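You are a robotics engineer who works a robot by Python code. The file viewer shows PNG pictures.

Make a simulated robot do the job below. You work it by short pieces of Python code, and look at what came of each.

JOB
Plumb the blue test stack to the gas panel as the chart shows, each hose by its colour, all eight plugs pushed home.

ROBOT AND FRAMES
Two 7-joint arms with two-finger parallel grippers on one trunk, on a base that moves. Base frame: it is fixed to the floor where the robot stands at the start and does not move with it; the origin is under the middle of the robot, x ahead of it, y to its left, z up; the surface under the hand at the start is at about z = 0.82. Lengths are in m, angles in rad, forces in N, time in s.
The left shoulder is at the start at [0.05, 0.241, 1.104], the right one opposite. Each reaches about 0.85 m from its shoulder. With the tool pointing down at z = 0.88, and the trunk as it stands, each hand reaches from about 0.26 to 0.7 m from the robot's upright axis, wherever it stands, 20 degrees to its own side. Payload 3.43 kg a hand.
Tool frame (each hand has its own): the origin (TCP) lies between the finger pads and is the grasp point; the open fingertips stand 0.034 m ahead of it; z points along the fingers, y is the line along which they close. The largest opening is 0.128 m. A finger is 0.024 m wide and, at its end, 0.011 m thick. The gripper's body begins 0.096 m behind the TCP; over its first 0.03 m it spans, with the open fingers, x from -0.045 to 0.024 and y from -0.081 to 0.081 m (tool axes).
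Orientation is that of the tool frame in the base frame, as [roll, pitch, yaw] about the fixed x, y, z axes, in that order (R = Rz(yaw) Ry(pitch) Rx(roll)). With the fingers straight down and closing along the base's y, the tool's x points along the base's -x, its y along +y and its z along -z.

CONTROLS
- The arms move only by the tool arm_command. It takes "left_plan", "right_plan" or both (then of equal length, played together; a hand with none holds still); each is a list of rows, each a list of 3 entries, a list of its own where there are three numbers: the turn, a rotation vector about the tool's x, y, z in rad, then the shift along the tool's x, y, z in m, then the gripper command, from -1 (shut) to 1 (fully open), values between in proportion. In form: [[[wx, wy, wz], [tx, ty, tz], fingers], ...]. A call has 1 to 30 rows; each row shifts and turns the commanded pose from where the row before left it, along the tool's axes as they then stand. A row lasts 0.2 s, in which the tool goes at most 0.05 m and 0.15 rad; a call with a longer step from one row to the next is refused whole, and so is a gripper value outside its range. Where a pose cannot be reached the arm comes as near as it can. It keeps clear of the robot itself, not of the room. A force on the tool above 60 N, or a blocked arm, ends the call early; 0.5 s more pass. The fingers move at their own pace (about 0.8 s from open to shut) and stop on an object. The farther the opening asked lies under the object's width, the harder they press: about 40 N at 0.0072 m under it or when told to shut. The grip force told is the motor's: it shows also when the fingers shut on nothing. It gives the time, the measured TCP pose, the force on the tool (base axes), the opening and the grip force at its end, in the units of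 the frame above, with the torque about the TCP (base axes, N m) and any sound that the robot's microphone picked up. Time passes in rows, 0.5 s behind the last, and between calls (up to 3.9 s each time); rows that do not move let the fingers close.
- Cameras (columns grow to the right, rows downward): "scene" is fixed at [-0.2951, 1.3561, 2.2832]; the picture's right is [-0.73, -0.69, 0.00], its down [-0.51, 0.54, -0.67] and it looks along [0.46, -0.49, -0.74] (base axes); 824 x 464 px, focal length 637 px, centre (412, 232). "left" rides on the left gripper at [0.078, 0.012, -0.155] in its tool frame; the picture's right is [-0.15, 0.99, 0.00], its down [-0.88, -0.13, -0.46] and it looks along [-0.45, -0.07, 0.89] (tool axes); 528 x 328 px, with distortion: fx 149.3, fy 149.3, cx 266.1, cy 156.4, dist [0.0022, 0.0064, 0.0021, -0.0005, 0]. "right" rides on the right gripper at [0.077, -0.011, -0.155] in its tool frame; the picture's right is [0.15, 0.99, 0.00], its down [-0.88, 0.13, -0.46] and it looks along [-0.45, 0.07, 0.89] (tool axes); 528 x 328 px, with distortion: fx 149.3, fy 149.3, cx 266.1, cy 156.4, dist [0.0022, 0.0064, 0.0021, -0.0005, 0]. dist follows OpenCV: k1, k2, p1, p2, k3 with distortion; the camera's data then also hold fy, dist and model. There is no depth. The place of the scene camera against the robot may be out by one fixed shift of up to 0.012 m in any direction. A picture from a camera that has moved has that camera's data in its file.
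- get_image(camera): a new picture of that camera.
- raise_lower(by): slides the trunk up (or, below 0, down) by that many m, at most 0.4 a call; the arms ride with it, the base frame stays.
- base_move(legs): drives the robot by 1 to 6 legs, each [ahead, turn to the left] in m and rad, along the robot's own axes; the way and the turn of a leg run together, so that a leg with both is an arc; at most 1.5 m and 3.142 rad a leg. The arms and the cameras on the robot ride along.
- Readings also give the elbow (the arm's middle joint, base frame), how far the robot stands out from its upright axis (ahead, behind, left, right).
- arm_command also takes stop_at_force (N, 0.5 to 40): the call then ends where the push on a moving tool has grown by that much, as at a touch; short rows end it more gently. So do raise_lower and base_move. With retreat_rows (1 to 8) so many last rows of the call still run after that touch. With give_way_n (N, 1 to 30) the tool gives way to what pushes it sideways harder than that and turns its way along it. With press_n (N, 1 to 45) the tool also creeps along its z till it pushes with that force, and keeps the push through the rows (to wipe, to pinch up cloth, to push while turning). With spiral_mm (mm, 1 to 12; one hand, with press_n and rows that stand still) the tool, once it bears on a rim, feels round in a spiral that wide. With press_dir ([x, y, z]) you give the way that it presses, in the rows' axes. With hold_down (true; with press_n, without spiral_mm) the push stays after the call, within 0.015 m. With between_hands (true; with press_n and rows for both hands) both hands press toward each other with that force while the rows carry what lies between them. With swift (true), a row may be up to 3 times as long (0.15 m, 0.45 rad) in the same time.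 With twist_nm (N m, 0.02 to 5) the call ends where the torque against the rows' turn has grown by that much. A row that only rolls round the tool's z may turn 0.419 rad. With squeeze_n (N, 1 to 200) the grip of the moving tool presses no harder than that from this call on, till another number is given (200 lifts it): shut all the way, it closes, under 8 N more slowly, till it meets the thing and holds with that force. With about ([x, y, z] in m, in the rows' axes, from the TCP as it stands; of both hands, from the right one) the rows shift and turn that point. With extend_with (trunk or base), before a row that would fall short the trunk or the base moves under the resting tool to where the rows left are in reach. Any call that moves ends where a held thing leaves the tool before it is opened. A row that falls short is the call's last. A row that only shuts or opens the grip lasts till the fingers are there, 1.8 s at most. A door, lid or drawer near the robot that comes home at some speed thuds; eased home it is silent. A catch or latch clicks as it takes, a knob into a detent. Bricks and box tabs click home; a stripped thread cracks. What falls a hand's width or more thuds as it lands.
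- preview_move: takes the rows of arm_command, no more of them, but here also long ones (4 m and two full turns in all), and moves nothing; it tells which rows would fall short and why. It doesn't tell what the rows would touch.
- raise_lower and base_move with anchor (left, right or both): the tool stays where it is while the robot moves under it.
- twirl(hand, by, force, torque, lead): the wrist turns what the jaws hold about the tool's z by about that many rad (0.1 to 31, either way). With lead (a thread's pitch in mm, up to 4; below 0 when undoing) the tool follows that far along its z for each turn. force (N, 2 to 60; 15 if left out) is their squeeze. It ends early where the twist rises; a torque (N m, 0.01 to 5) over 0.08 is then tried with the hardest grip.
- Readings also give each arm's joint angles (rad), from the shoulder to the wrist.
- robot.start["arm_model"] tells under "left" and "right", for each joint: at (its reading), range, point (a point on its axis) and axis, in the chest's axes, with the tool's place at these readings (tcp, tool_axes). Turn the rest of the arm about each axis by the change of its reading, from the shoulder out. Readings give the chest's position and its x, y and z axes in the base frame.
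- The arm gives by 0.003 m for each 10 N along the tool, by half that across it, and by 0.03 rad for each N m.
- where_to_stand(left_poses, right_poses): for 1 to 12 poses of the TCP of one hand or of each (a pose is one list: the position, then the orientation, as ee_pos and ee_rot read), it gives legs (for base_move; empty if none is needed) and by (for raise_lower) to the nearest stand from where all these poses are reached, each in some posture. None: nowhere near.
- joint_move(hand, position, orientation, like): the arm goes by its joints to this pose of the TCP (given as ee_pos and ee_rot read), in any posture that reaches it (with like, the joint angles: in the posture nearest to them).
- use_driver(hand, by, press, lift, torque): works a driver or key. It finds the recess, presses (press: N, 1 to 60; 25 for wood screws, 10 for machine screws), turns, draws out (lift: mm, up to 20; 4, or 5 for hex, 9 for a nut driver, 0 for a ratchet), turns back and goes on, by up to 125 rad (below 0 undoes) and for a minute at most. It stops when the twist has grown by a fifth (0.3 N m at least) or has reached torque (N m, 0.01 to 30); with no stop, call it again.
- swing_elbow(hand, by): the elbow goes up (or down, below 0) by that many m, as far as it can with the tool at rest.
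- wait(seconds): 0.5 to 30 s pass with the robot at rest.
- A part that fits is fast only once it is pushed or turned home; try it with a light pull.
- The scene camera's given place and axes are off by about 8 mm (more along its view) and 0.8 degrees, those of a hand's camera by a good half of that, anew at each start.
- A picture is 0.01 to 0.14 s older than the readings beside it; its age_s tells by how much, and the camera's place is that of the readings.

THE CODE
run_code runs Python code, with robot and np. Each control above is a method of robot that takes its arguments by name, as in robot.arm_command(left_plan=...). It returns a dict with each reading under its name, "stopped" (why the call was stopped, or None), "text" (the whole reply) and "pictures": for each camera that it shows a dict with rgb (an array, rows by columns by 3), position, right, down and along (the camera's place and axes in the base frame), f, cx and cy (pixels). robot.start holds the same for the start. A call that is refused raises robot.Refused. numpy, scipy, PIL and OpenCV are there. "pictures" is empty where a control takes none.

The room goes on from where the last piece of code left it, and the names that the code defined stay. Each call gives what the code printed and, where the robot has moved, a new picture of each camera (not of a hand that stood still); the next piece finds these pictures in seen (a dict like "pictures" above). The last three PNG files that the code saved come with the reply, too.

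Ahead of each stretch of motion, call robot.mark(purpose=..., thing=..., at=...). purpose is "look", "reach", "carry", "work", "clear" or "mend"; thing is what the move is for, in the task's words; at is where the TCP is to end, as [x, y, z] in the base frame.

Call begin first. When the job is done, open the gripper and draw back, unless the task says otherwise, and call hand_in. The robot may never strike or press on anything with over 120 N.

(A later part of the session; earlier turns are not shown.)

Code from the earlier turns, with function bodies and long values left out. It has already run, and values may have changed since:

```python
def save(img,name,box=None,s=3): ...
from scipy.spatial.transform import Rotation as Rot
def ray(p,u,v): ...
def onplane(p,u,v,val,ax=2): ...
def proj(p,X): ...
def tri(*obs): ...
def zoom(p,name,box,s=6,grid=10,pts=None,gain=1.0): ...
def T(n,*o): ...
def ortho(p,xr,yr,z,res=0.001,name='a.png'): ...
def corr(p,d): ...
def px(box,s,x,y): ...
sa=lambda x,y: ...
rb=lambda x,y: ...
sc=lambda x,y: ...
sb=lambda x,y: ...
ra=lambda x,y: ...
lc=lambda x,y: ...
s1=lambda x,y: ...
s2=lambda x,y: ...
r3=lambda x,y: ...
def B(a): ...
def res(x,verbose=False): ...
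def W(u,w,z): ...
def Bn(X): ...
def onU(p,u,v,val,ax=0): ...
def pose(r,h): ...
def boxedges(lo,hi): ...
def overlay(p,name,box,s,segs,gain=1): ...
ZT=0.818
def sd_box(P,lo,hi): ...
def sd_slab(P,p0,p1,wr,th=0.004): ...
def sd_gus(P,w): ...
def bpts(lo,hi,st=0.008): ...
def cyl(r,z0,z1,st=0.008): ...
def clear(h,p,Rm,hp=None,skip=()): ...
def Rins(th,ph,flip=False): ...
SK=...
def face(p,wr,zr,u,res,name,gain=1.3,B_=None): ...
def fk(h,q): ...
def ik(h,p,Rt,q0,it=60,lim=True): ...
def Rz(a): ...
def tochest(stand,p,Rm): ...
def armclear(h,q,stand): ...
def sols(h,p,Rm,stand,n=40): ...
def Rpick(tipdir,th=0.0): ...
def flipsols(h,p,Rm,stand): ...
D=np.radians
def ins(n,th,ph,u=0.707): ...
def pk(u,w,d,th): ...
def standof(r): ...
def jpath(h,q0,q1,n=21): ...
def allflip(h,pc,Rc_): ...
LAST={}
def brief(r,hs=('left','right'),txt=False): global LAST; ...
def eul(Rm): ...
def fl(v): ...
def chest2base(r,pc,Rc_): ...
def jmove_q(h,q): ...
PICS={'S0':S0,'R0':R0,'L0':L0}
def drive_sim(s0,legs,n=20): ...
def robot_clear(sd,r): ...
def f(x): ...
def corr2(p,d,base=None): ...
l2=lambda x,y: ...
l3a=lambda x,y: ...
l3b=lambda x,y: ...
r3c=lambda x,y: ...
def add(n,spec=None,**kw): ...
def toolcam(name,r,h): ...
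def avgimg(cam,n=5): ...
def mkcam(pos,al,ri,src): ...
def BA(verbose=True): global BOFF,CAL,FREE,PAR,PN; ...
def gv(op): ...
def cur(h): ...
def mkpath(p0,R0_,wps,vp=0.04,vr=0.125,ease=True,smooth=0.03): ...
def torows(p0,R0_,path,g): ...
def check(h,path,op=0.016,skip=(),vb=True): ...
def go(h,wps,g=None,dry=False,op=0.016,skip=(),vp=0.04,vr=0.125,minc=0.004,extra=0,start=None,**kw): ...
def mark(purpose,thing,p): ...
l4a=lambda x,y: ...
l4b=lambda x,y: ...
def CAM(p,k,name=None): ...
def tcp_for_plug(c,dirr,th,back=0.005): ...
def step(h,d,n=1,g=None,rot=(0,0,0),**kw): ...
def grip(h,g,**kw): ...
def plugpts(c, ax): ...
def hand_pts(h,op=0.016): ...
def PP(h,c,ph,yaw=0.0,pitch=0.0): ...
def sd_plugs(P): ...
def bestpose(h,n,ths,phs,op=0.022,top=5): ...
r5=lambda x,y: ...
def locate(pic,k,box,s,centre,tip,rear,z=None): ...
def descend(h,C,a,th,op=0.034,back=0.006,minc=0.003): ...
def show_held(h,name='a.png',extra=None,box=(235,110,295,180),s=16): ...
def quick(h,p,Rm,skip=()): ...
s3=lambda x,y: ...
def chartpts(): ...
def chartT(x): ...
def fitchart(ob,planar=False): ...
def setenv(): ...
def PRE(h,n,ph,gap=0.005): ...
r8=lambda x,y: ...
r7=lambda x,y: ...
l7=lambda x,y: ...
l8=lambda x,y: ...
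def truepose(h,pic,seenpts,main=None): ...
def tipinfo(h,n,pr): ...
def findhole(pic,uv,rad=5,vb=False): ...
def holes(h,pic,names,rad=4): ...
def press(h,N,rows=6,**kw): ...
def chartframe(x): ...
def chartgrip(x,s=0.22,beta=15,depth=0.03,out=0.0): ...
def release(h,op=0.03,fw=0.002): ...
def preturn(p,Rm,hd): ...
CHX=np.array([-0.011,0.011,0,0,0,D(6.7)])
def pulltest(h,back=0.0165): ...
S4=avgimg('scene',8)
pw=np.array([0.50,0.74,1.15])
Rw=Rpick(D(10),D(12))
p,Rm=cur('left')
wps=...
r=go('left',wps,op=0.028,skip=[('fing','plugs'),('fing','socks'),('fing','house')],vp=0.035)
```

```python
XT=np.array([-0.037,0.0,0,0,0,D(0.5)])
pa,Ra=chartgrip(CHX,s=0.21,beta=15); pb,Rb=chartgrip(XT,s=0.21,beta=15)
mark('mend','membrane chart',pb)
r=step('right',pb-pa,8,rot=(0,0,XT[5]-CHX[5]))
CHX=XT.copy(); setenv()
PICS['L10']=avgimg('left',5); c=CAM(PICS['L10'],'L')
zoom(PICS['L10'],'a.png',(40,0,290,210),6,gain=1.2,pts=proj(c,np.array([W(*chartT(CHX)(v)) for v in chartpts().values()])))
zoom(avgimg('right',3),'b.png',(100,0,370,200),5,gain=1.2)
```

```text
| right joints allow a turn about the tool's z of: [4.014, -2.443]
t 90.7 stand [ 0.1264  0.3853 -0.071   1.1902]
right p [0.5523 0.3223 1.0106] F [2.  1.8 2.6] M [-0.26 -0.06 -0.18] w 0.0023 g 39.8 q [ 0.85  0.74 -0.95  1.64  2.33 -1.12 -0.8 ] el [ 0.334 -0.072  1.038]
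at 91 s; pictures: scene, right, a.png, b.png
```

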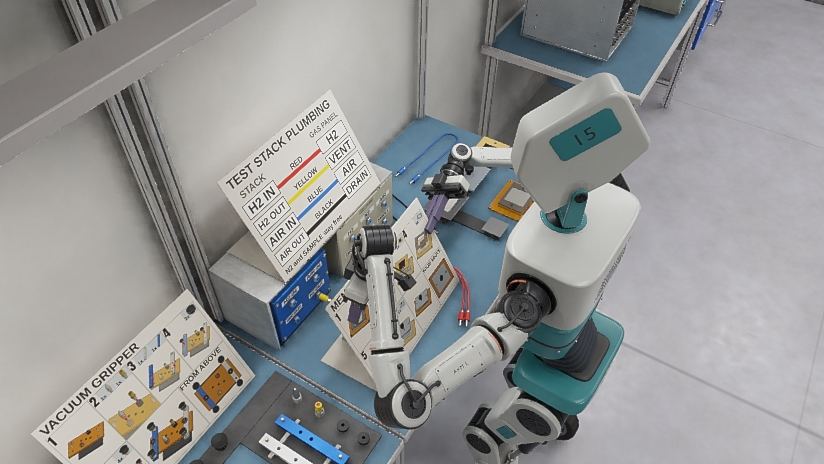

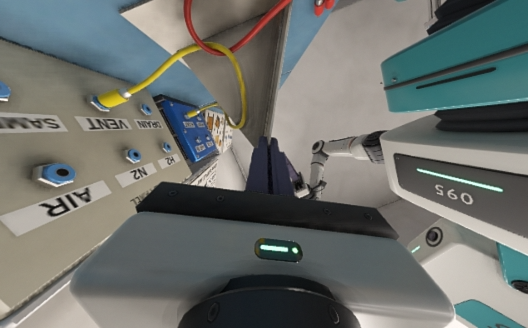

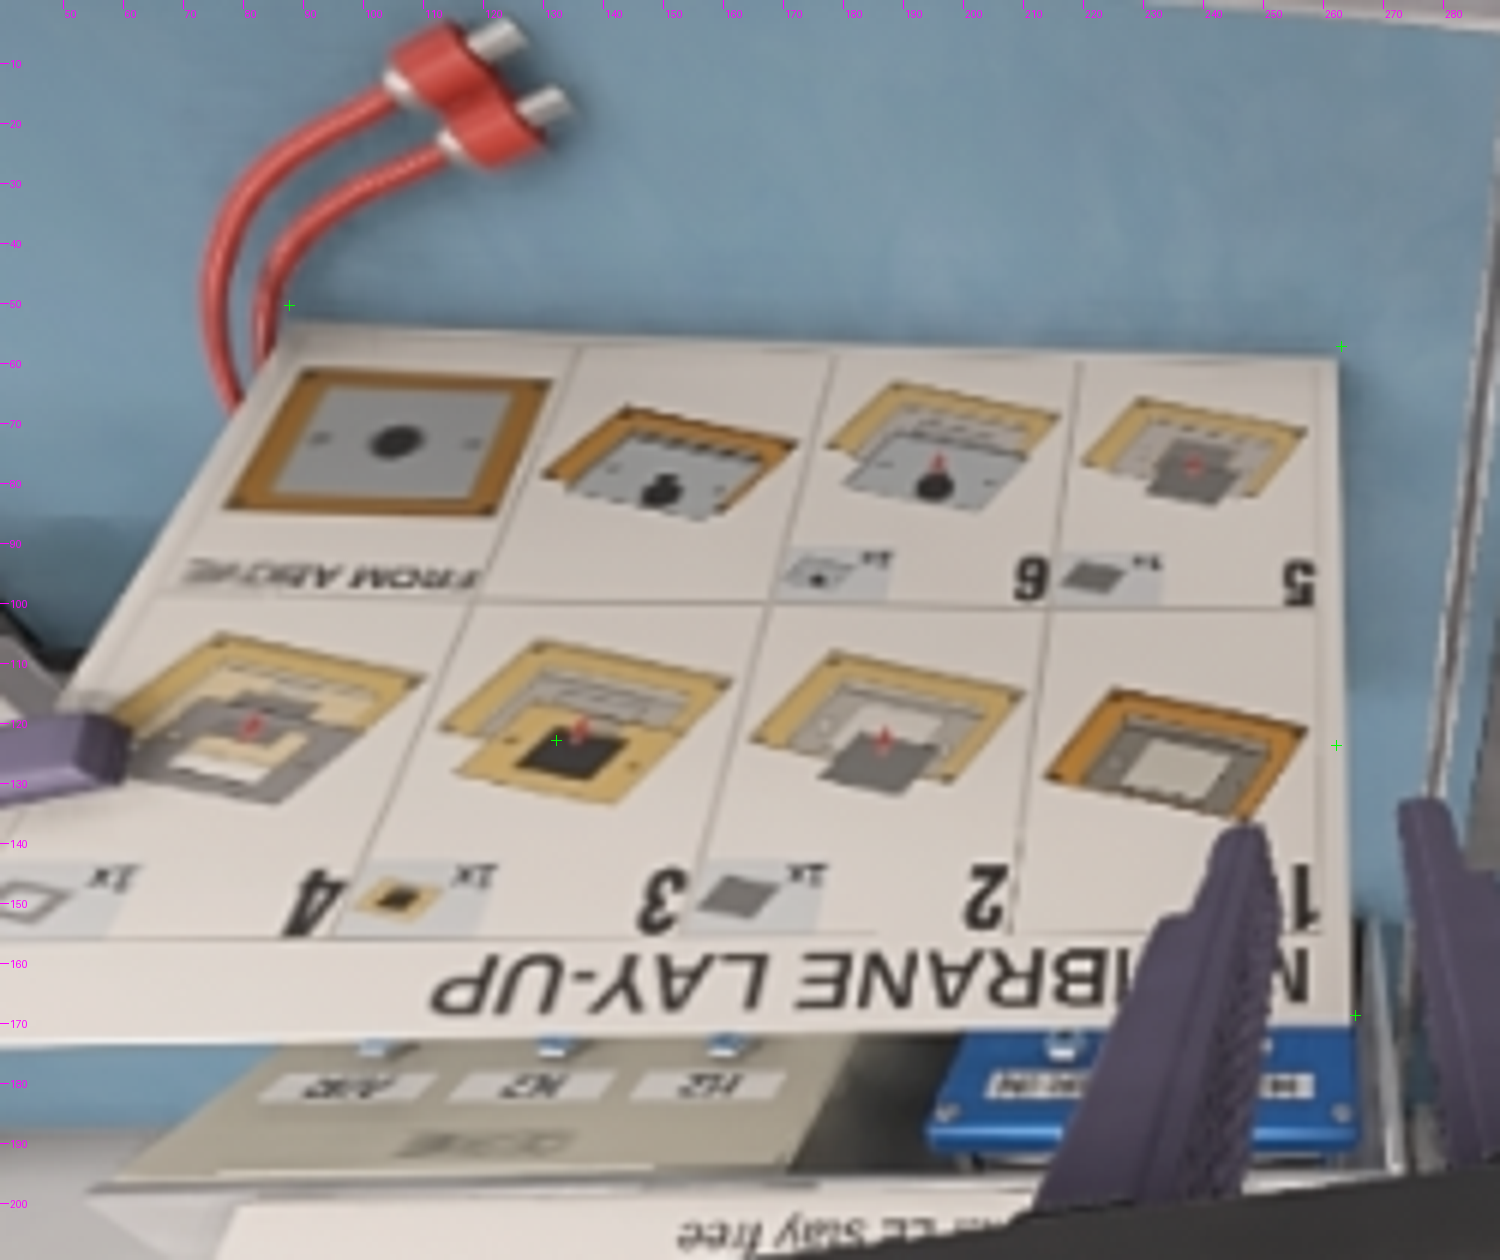

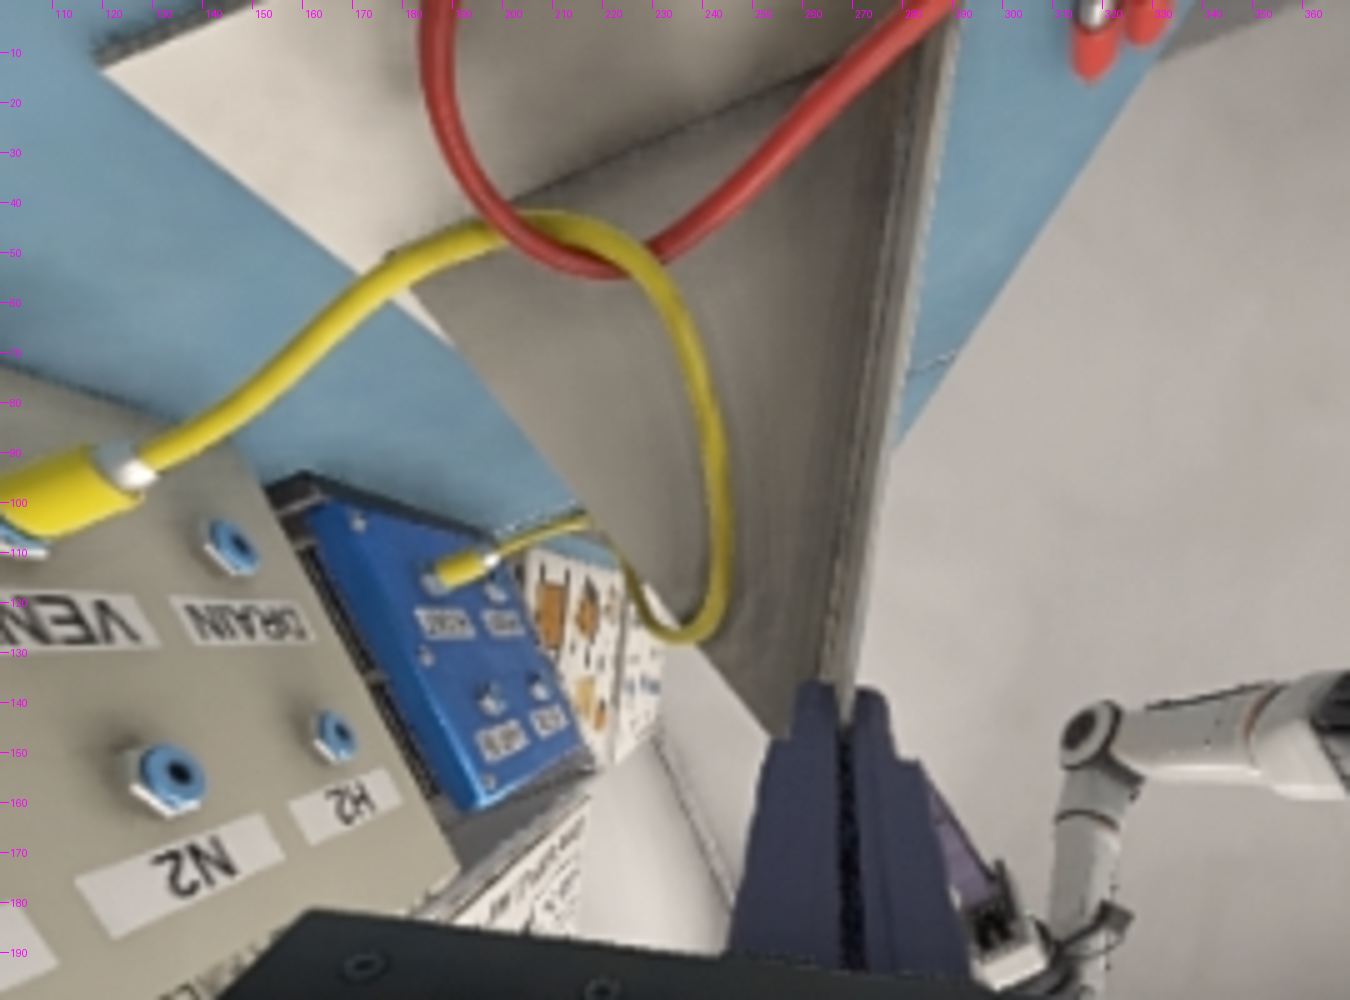

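```python
S5=avgimg('scene',6); Sc=CAM(S5,'S'); c=CAM(PICS['L10'],'L'); l10=lambda x,y:px((40,0),6,x,y)
zoom(S5,'a.png',(430,250,490,335),12)
for n,(ce,t,re) in dict(outer=((445,62),(522,32),(388,88)),inner=((497,128),(568,98),(440,150))).items():
    print(n,end=' '); locate(PICS['L10'],'L',(40,0),6,ce,t,re)
CHX=fitchart([(c,'BR',l10(283,322)),(c,'BL',l10(1337,360)),(c,'TL',l10(1355,1024)),(Sc,'fL',(321.3,360)),(Sc,'TR',(417.3,197))],True); setenv()
bestpose('right','H2',range(4,21,4),range(-40,11,10),top=4)
bestpose('left','H2IN',range(4,21,4),range(0,51,10),top=4)
PLUGGED={'VENT','SR','H2','H2IN'}
bestpose('right','DRAIN',range(10,23,3),range(-60,-34,5),top=4)
bestpose('left','SL',range(10,26,5),range(35,61,5),top=4)
bestpose('right','AIRIN',range(4,21,4),range(-30,1,10),top=4)
PLUGGED={'VENT','SR'}
```

```text
outer centre [0.3706 0.4307 0.8269] dir 107.99085625254544 tip-centre 0.031219745745476445 centre-rear 0.02441306111329676
inner centre [0.3866 0.438  0.8269] dir 107.89972178387715 tip-centre 0.030395392070685923 centre-rear 0.02436549129248192
chart shift [-0.0343 -0.0022  0.    ] rot deg [-0.   -0.    0.41] res [ 0.9 -1.6 -0.1 -0.9 -1.2 -0.2 -1.2 -0.1 -1.5 -0.9]
{'TR': array([0.598, 0.323, 1.082]), 'TL': array([0.594, 0.746, 1.082]), 'BR': array([0.447, 0.322, 0.819]), 'BL': array([0.444, 0.745, 0.819]), 'fL': array([0.635, 0.746, 0.819]), 'fR': array([0.638, 0.323, 0.819])}
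H2 [(0.0202, 8, 0, 'body', 'pchart'), (0.0178, 8, 10, 'body', 'pchart'), (0.0169, 12, 0, 'cam', 'chart'), (0.0163, 8, -10, 'cam', 'chart')]
H2IN [(0.024, 20, 50, 'body', 'house'), (0.0226, 20, 40, 'body', 'chart'), (0.0207, 16, 30, 'body', 'house'), (0.0199, 20, 30, 'wrist', 'chart')]
DRAIN [(0.0093, 16, -55, 'fing', 'plugs'), (0.0082, 13, -50, 'body', 'house'), (0.0082, 13, -55, 'body', 'house'), (0.0057, 19, -55, 'cam', 'chart')]
SL [(0.0209, 25, 50, 'fing', 'plugs'), (0.0209, 20, 50, 'fing', 'plugs'), (0.0165, 25, 45, 'fing', 'plugs'), (0.0164, 20, 45, 'fing', 'plugs')]
AIRIN [(0.0165, 12, 0, 'cam', 'chart'), (0.0161, 8, 0, 'body', 'pchart'), (0.0136, 8, -10, 'body', 'pchart'), (0.0105, 16, 0, 'cam', 'chart')]
at 91 s; pictures: a.png
```

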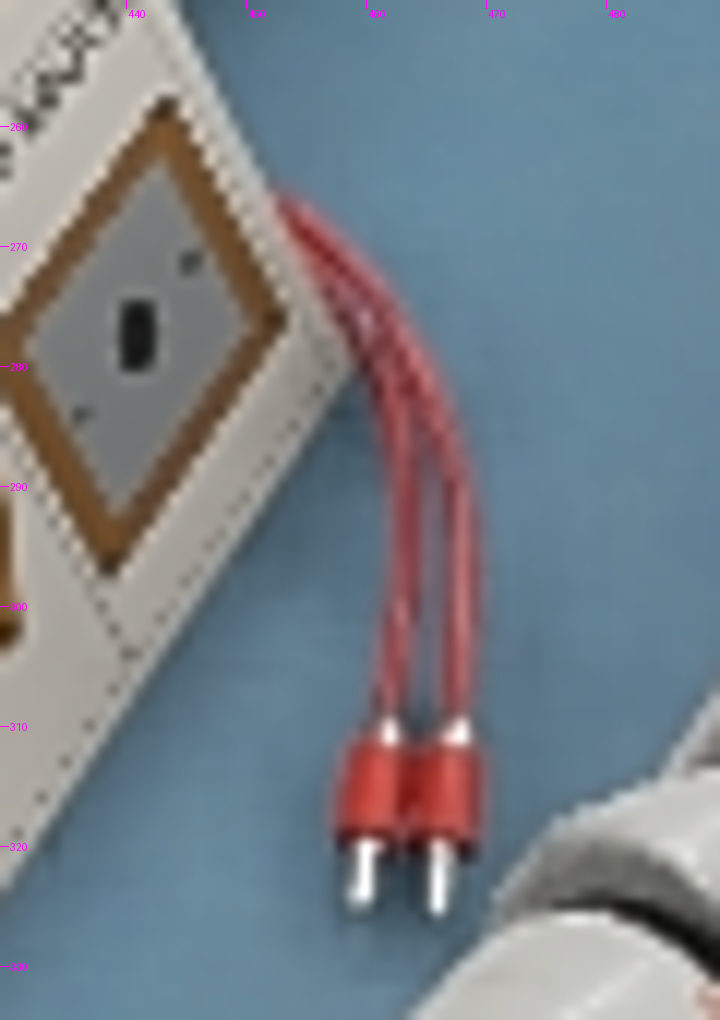

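```python
import inspect, time
pS=avgimg('scene',4); pL=avgimg('left',4); pR=avgimg('right',4)
save(pS['rgb'],'s.png',None,2); save(pL['rgb'],'l.png',None,3); save(pR['rgb'],'r.png',None,3)
```

```text
at 91 s; pictures: s.png, l.png, r.png
```

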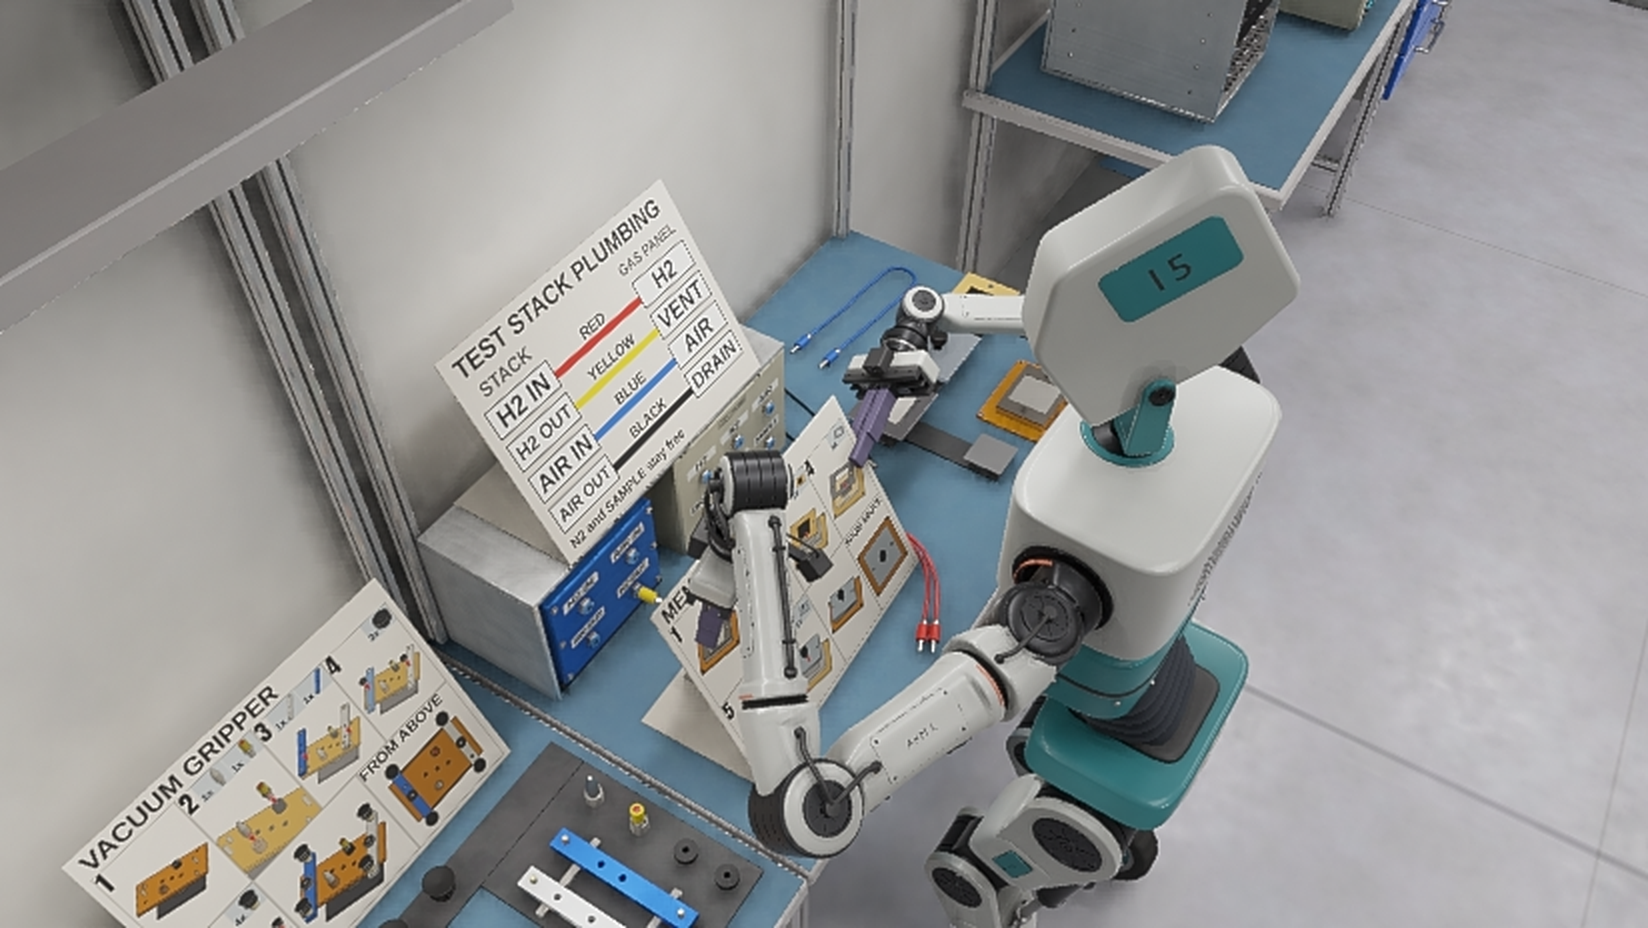

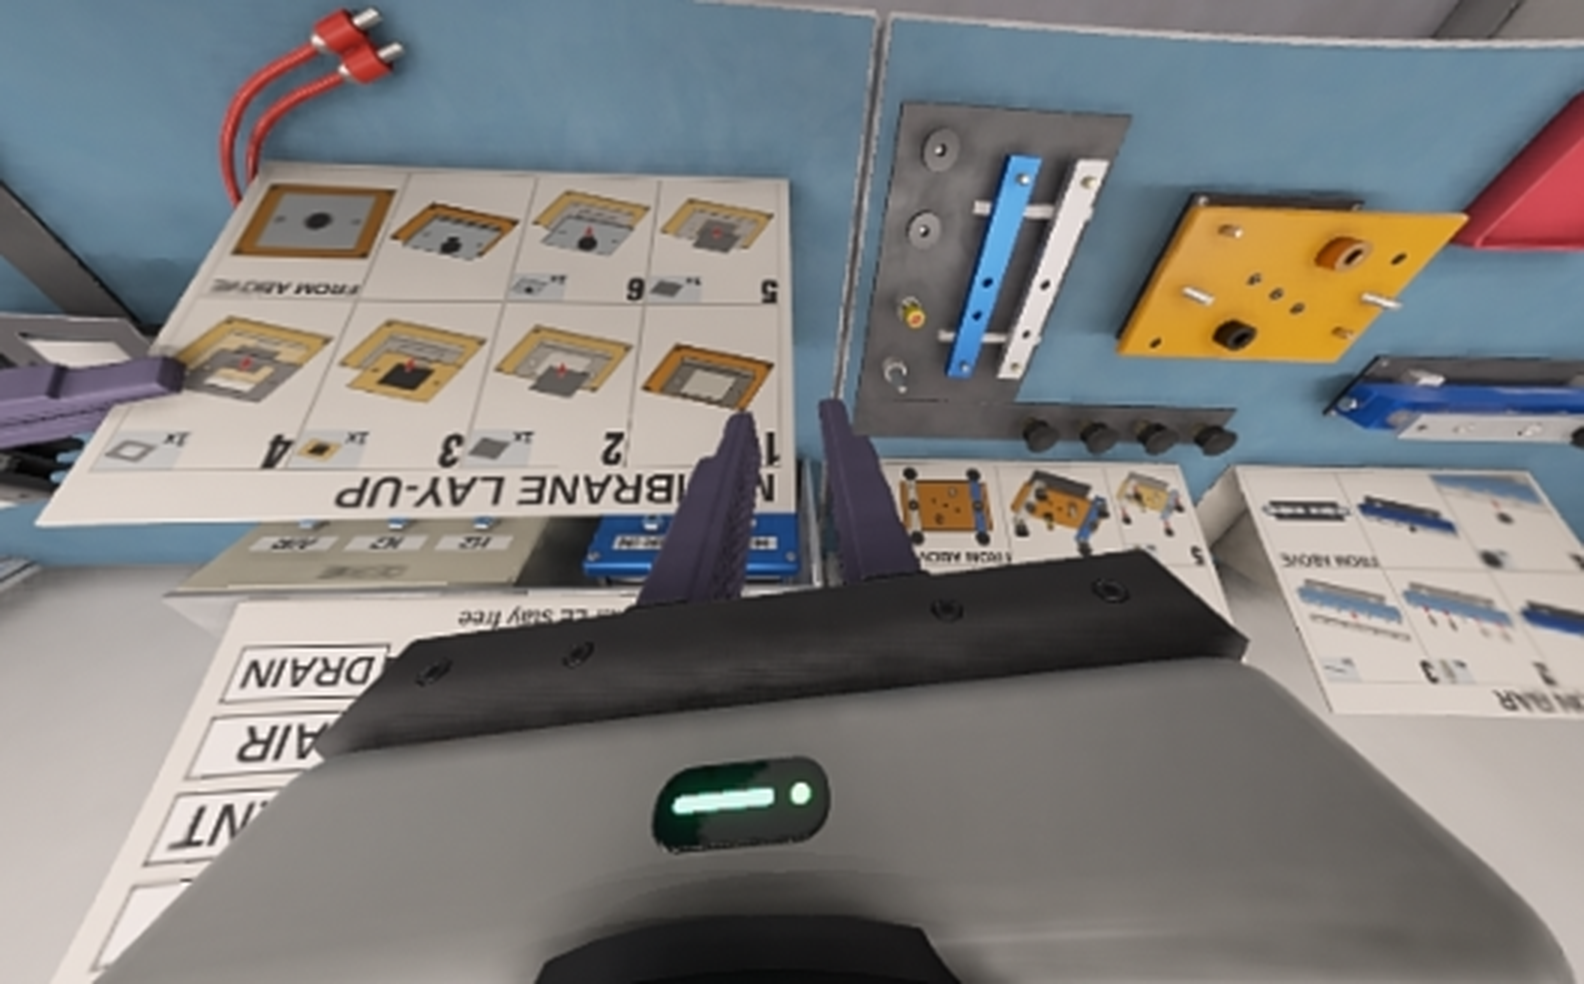

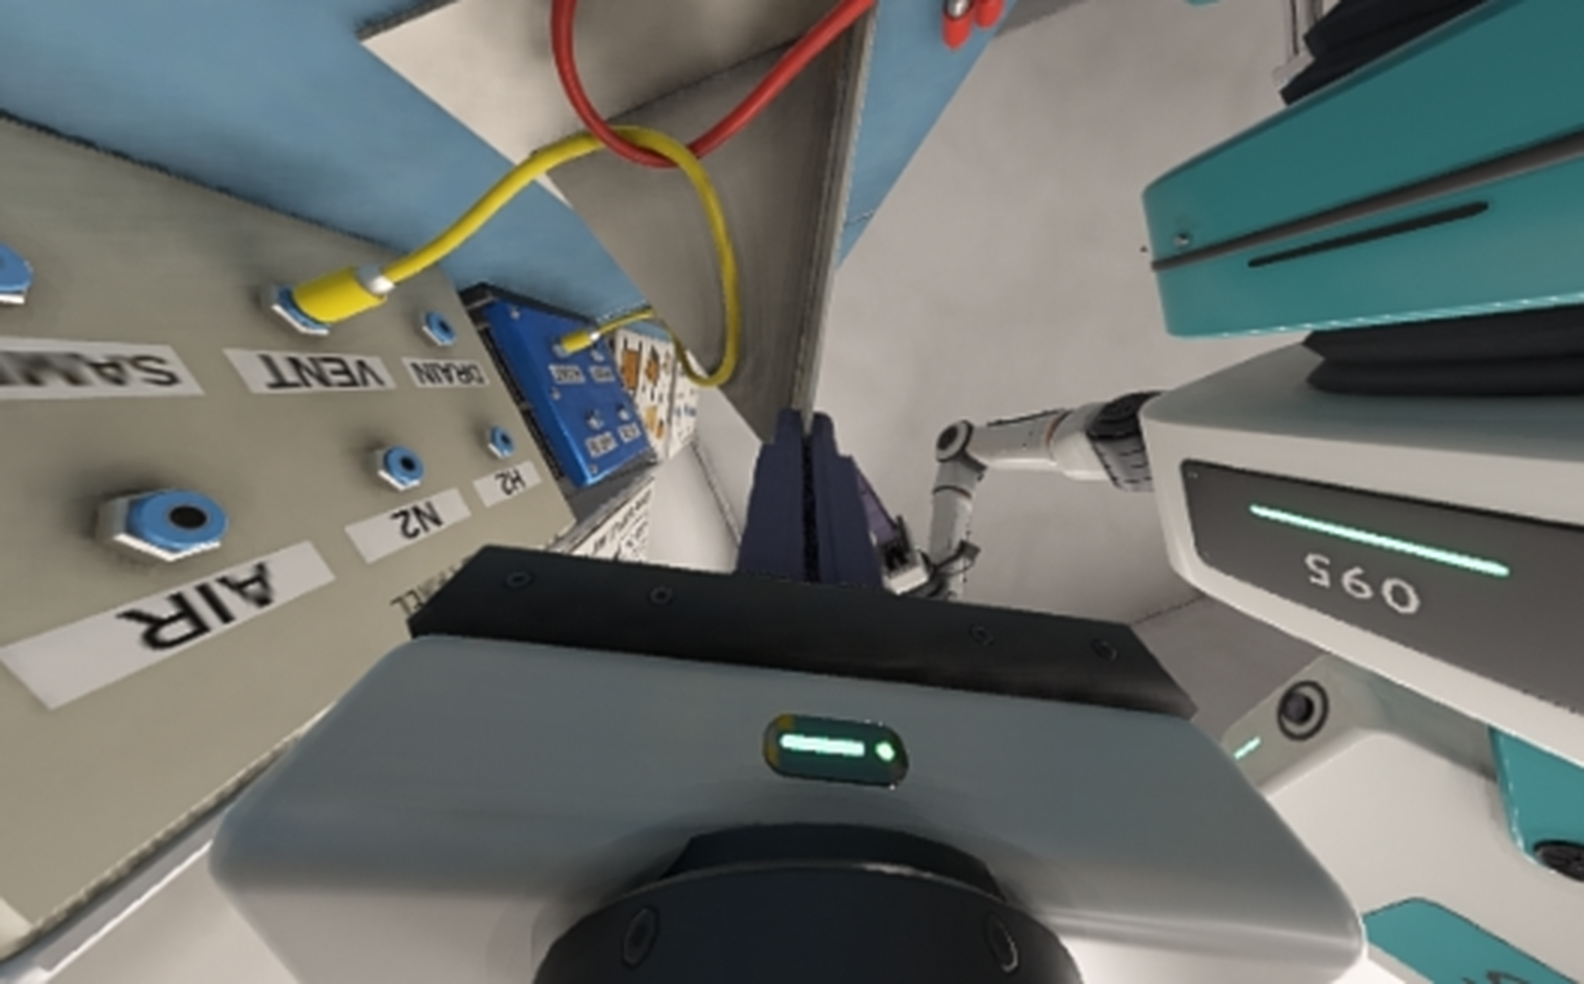

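```python
h='right'
p0,R0=cur(h)
pw=p0-R0[:,2]*0.06
C=np.array([0.3706,0.4307,ZT+.008]); a=D(108); th=D(8)
pp,Rp=tcp_for_plug(C,a,th,0.006)
print(pp, LAST['stands out ahead, behind, left, right'] if 'stands out ahead, behind, left, right' in LAST else [k for k in LAST])
mid=Rot.from_matrix([R0,Rp]).mean().as_matrix()
go(h,[(pw,R0),((0.43,0.28,0.99),mid),(pp+[0,0,0.06],Rp),(pp,Rp)],g=gv(0.02),op=0.03,skip=[('fing','chart'),('fing','table')],dry=True)
```

```text
[0.3736 0.4213 0.8543] ['stopped', 'text', 'time_s', 'left_ee_pos', 'left_ee_rot', 'left_contact_force', 'left_moment', 'left_gripper_width', 'left_grasp_force', 'left_joint angles', 'left_elbow', 'right_ee_pos', 'right_ee_rot', 'right_contact_force', 'right_moment', 'right_gripper_width', 'right_grasp_force', 'right_joint angles', 'right_elbow', "right joints allow a turn about the tool's z of", 'trunk travel left (down, up)', 'robot x, y, heading', 'stands out', 'chest position', 'chest axes', 'pictures']
n 15 hand (0.0413, 'fing', 'gusR', 14) arm (0.12, 'chart', 14) ikerr 0.0001 q [ 1.21  0.14 -1.65  2.05  1.2  -1.49 -0.05] el [0.45 0.1  1.08]
NOT RUN: every row is in reach
at 91 s; pictures: scene
```

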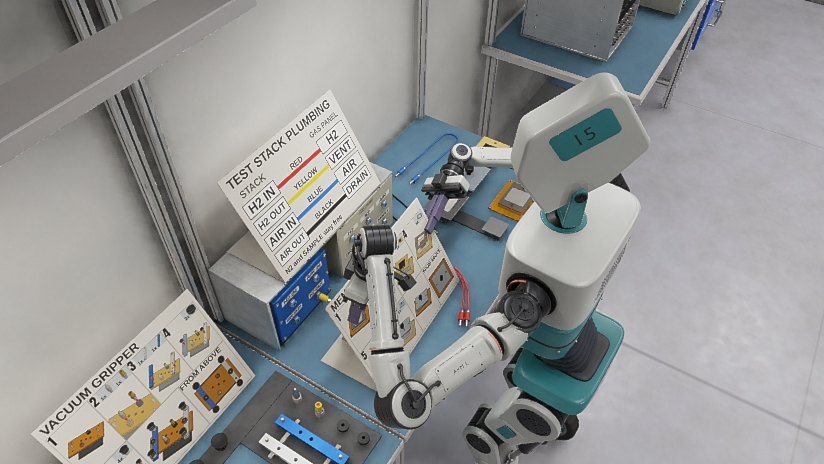

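```python
mark('clear','membrane lay-up chart',pw)
grip(h,gv(0.022))
mark('reach','red hose plug',pp+[0,0,0.055])
r=go(h,[(pw,R0),((0.44,0.275,0.985),mid),(pp+[0,0,0.055],Rp)],op=0.022,skip=[('fing','chart'),('fing','table')])
pR=avgimg('right',5); save(pR['rgb'],'r.png',None,3); zoom(pR,'a.png',(215,70,315,180),9,gain=1.2)
```

```text
| right joints allow a turn about the tool's z of: [4.014, -2.443]
t 92.2 stand [ 0.1263  0.3854 -0.071   1.1902]
right p [0.5508 0.3229 1.0116] F [ 0.7  0.5 -0.6] M [0.01 0.01 0.01] w 0.0227 g 0.1 q [ 0.86  0.73 -0.95  1.63  2.33 -1.13 -0.8 ] el [ 0.333 -0.065  1.039]
n 14 hand (0.064, 'body', 'chart', 10) arm (0.136, 'chart', 13) ikerr 0.0001 q [ 1.28  0.13 -1.53  2.1   1.33 -1.58 -0.01] el [0.45 0.1  1.1 ]
| right joints allow a turn about the tool's z of: [3.142, -2.967]
t 95.5 stand [ 0.1249  0.3837 -0.071   1.1873]
right p [0.3753 0.4196 0.9085] F [-0.7  0.5  0. ] M [ 0.02  0.03 -0.02] w 0.0227 g 0.0 q [ 1.3   0.13 -1.52  2.09  1.34 -1.57 -0.02] el [0.452 0.101 1.104]
err [ 1.7 -1.8 -0.8] mm [ 0.01  0.04 -0.07] deg
at 95 s; pictures: scene, right, r.png, a.png
```

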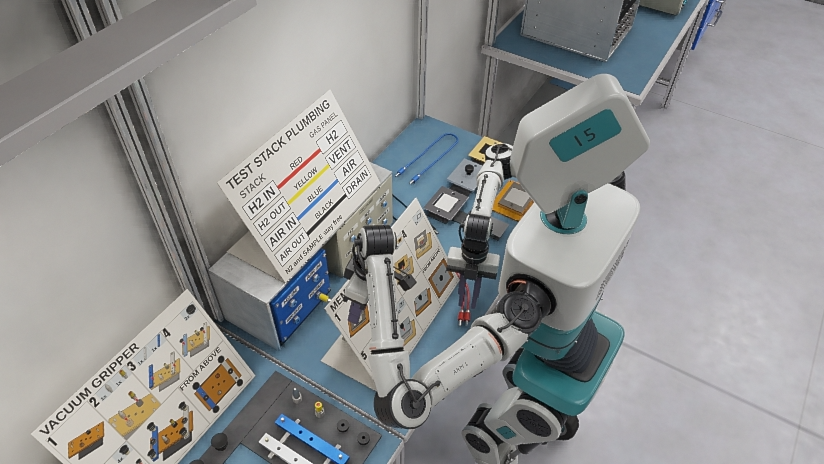

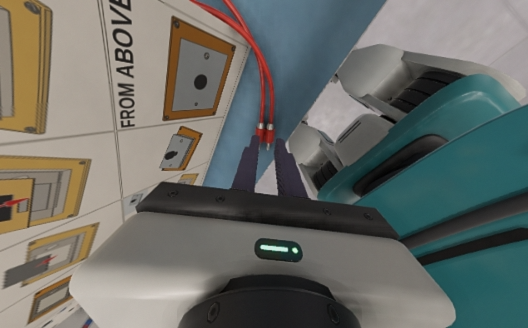

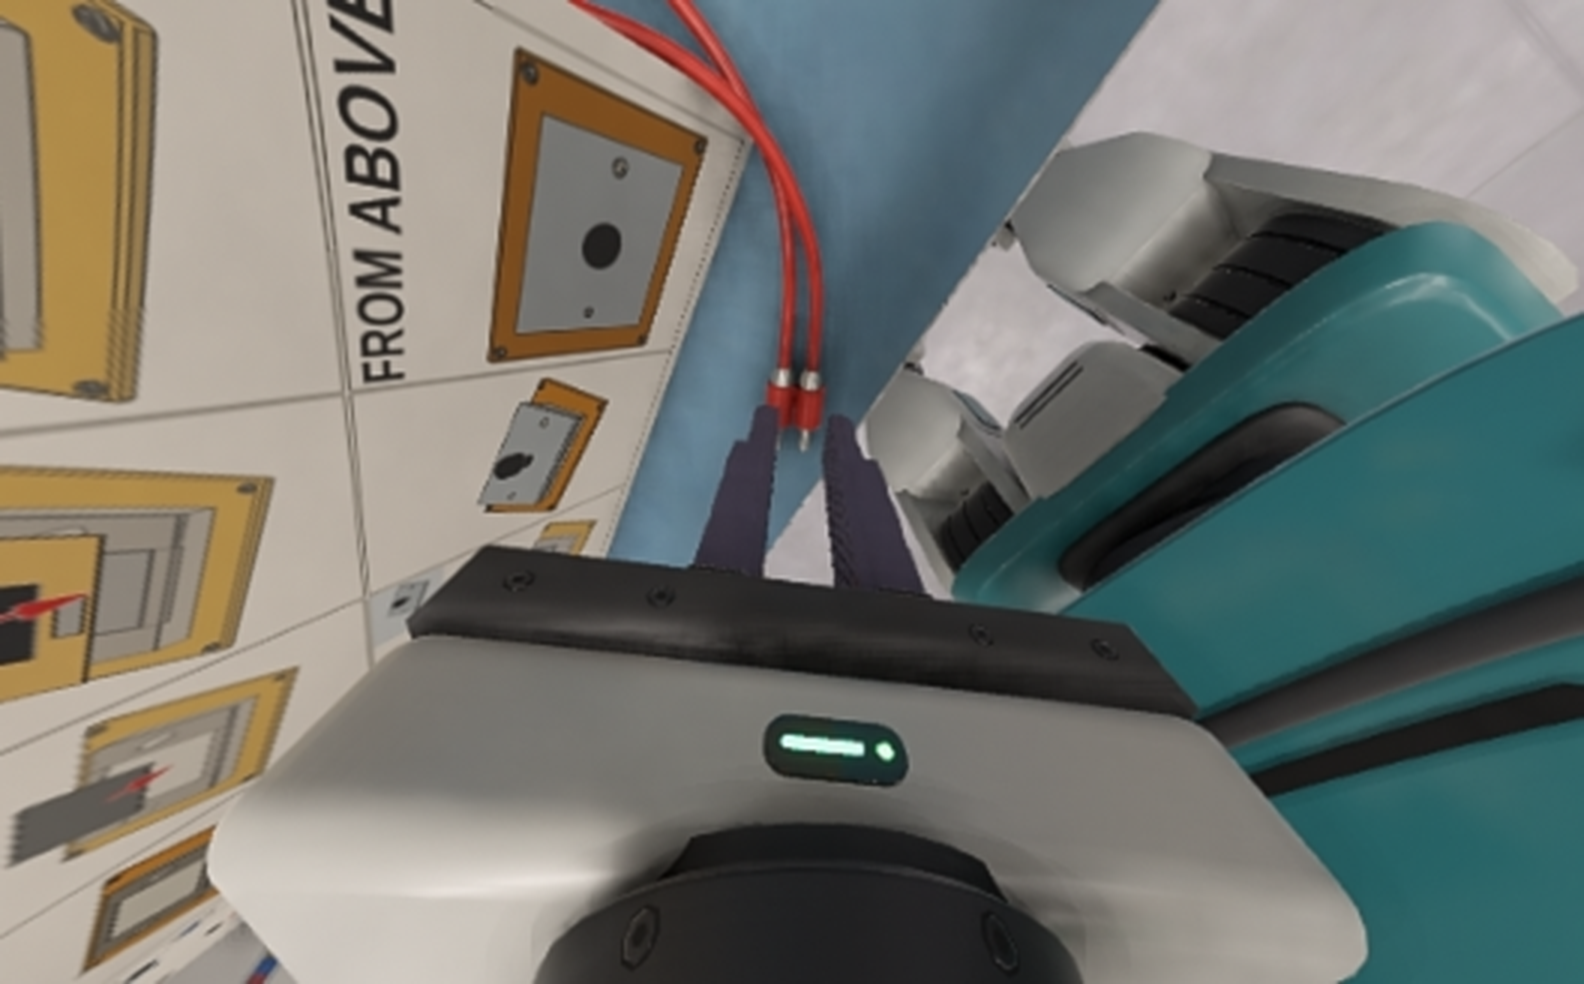

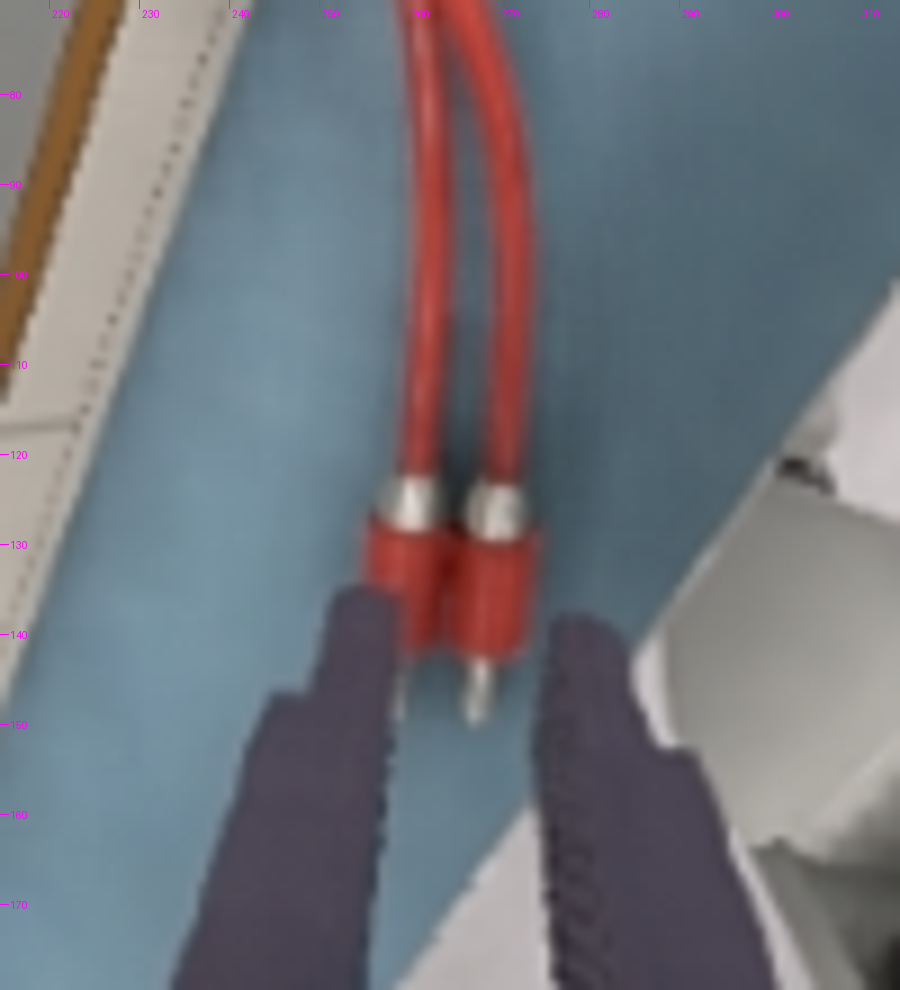

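```python
pL=avgimg('left',5); pS=avgimg('scene',5)
zoom(pR,'a.png',(180,0,290,100),9,gain=1.3); zoom(pL,'b.png',(55,0,145,85),10,gain=1.2); zoom(pS,'c.png',(435,250,490,335),11,gain=1.2)
box=(215,70,315,180)
C1,a1=locate(pR,'R',box,9,(492,595),(475,722),(503,484))
C2,a2=locate(pR,'R',box,9,(408,590),(393,718),(418,476))
```

```text
centre [0.3671 0.4329 0.8269] dir 111.592028167293 tip-centre 0.029151035495559554 centre-rear 0.022629744077369222
centre [0.3818 0.4394 0.8269] dir 110.25749898714837 tip-centre 0.029379959883039663 centre-rear 0.023198142854469885
at 95 s; pictures: a.png, b.png, c.png
```

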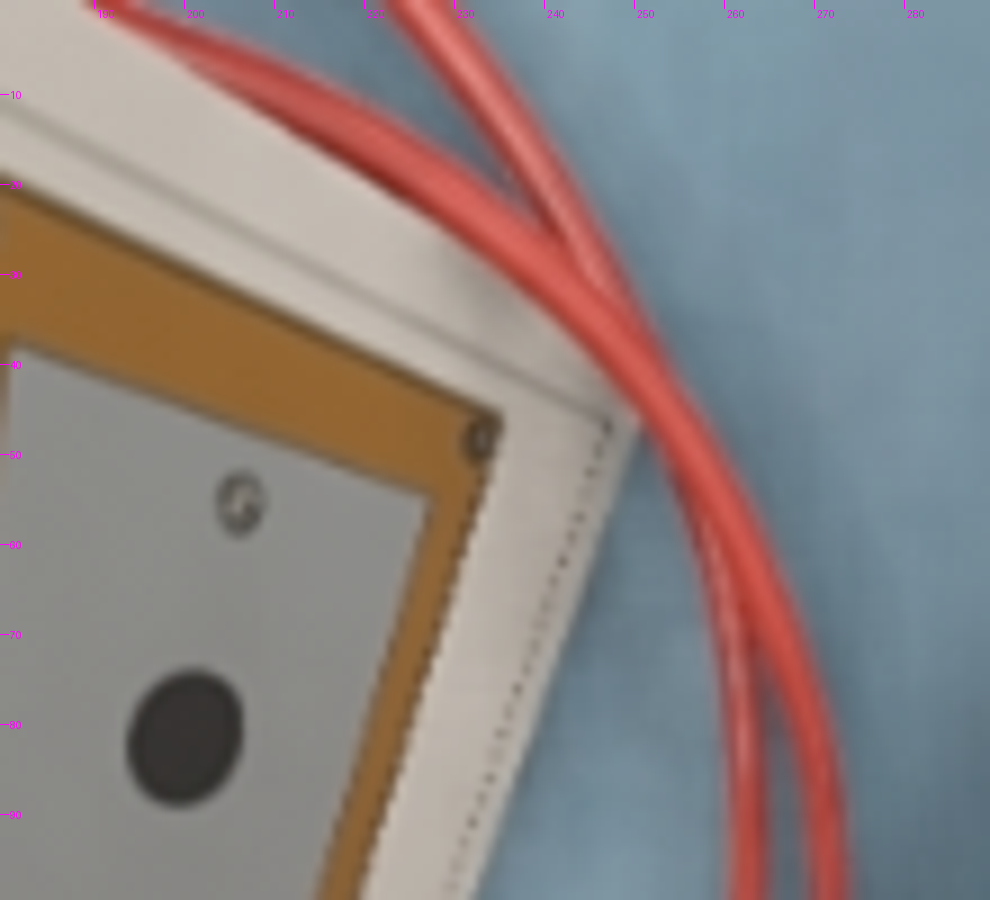

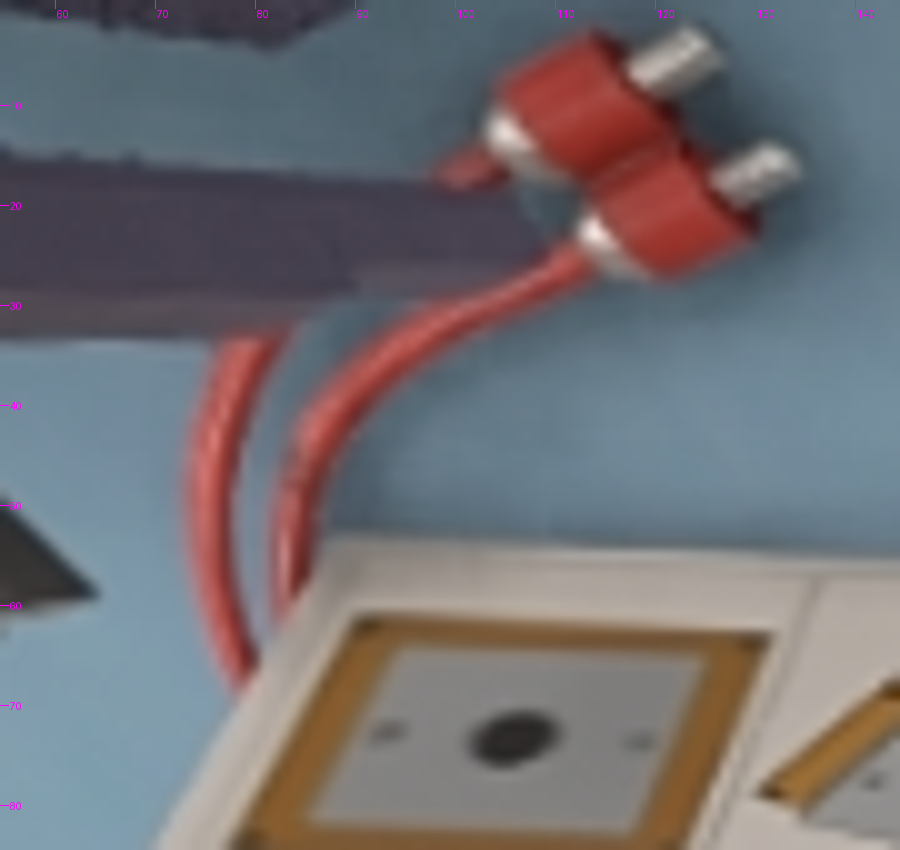

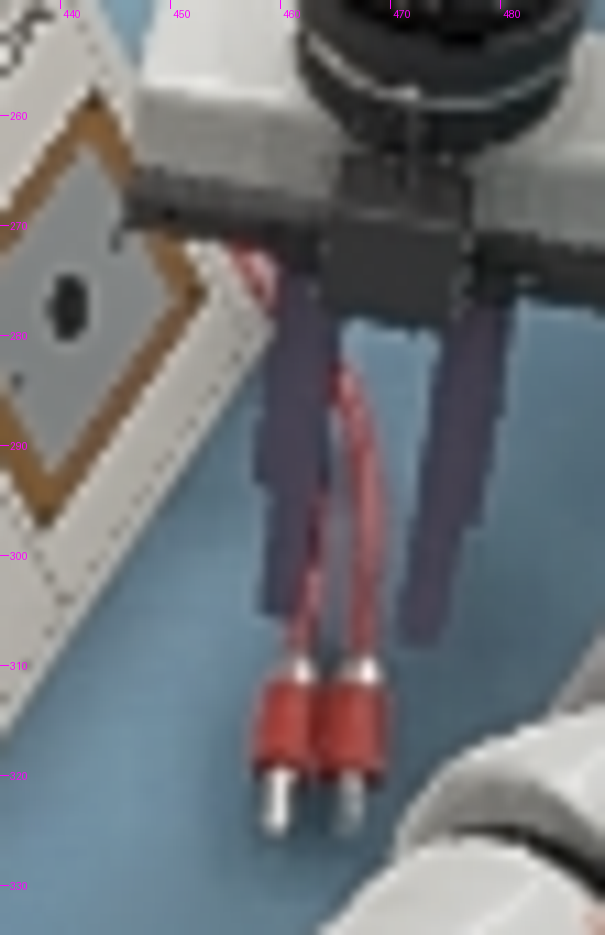

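```python
from PIL import Image
imgL0=np.array(Image.open('l.png').convert('RGB').resize((528,328),Image.LANCZOS))
pL0=dict(pL); pL0['rgb']=imgL0
cR=CAM(pR,'R'); cL=CAM(pL,'L')
red=pR['rgb'].astype(float); red=red[...,0]-red[...,2]
def cen(v,lo,hi):
    row=np.clip(red[v,lo:hi]-10,0,None); return (row*np.arange(lo,hi)).sum()/row.sum()
pts=[]
for v in (120,112,104,96,88):
    ui,uo=cen(v,256,266),cen(v,267,277)
    Pi,Po=onU(cR,ui,v,ZT+.008,2),onU(cR,uo,v,ZT+.008,2)
    t=np.array([np.cos(a1),np.sin(a1),0]); n=np.array([np.sin(a1),-np.cos(a1),0])
    print(v,round(ui,1),round(uo,1),'inner along/lat',np.round([(Pi-C1)@t,(Pi-C1)@n],4),'outer',np.round([(Po-C1)@t,(Po-C1)@n],4))
    for u_ in (ui,uo):
        if v in (120,104,88):
            for z in (0.003,0.008,0.018,0.028): pts.append(proj(cL,W(*onU(cR,u_,v,ZT+z,2)))[0])
pts+= [proj(cL,W(*C1))[0],proj(cL,W(*C2))[0]]
zoom(pL0,'b.png',(65,0,145,60),13,gain=1.2,pts=pts)
```

```text
120 261.1 270.5 inner along/lat [-0.0267  0.0159] outer [-0.0282  0.0008]
112 261.8 271.1 inner along/lat [-0.0398  0.0158] outer [-0.0413  0.0014]
104 262.4 271.6 inner along/lat [-0.0522  0.0159] outer [-0.0536  0.002 ]
96 262.7 271.6 inner along/lat [-0.0638  0.0163] outer [-0.0651  0.0034]
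88 262.6 270.8 inner along/lat [-0.0746  0.0173] outer [-0.0758  0.0056]
at 95 s; pictures: b.png
```

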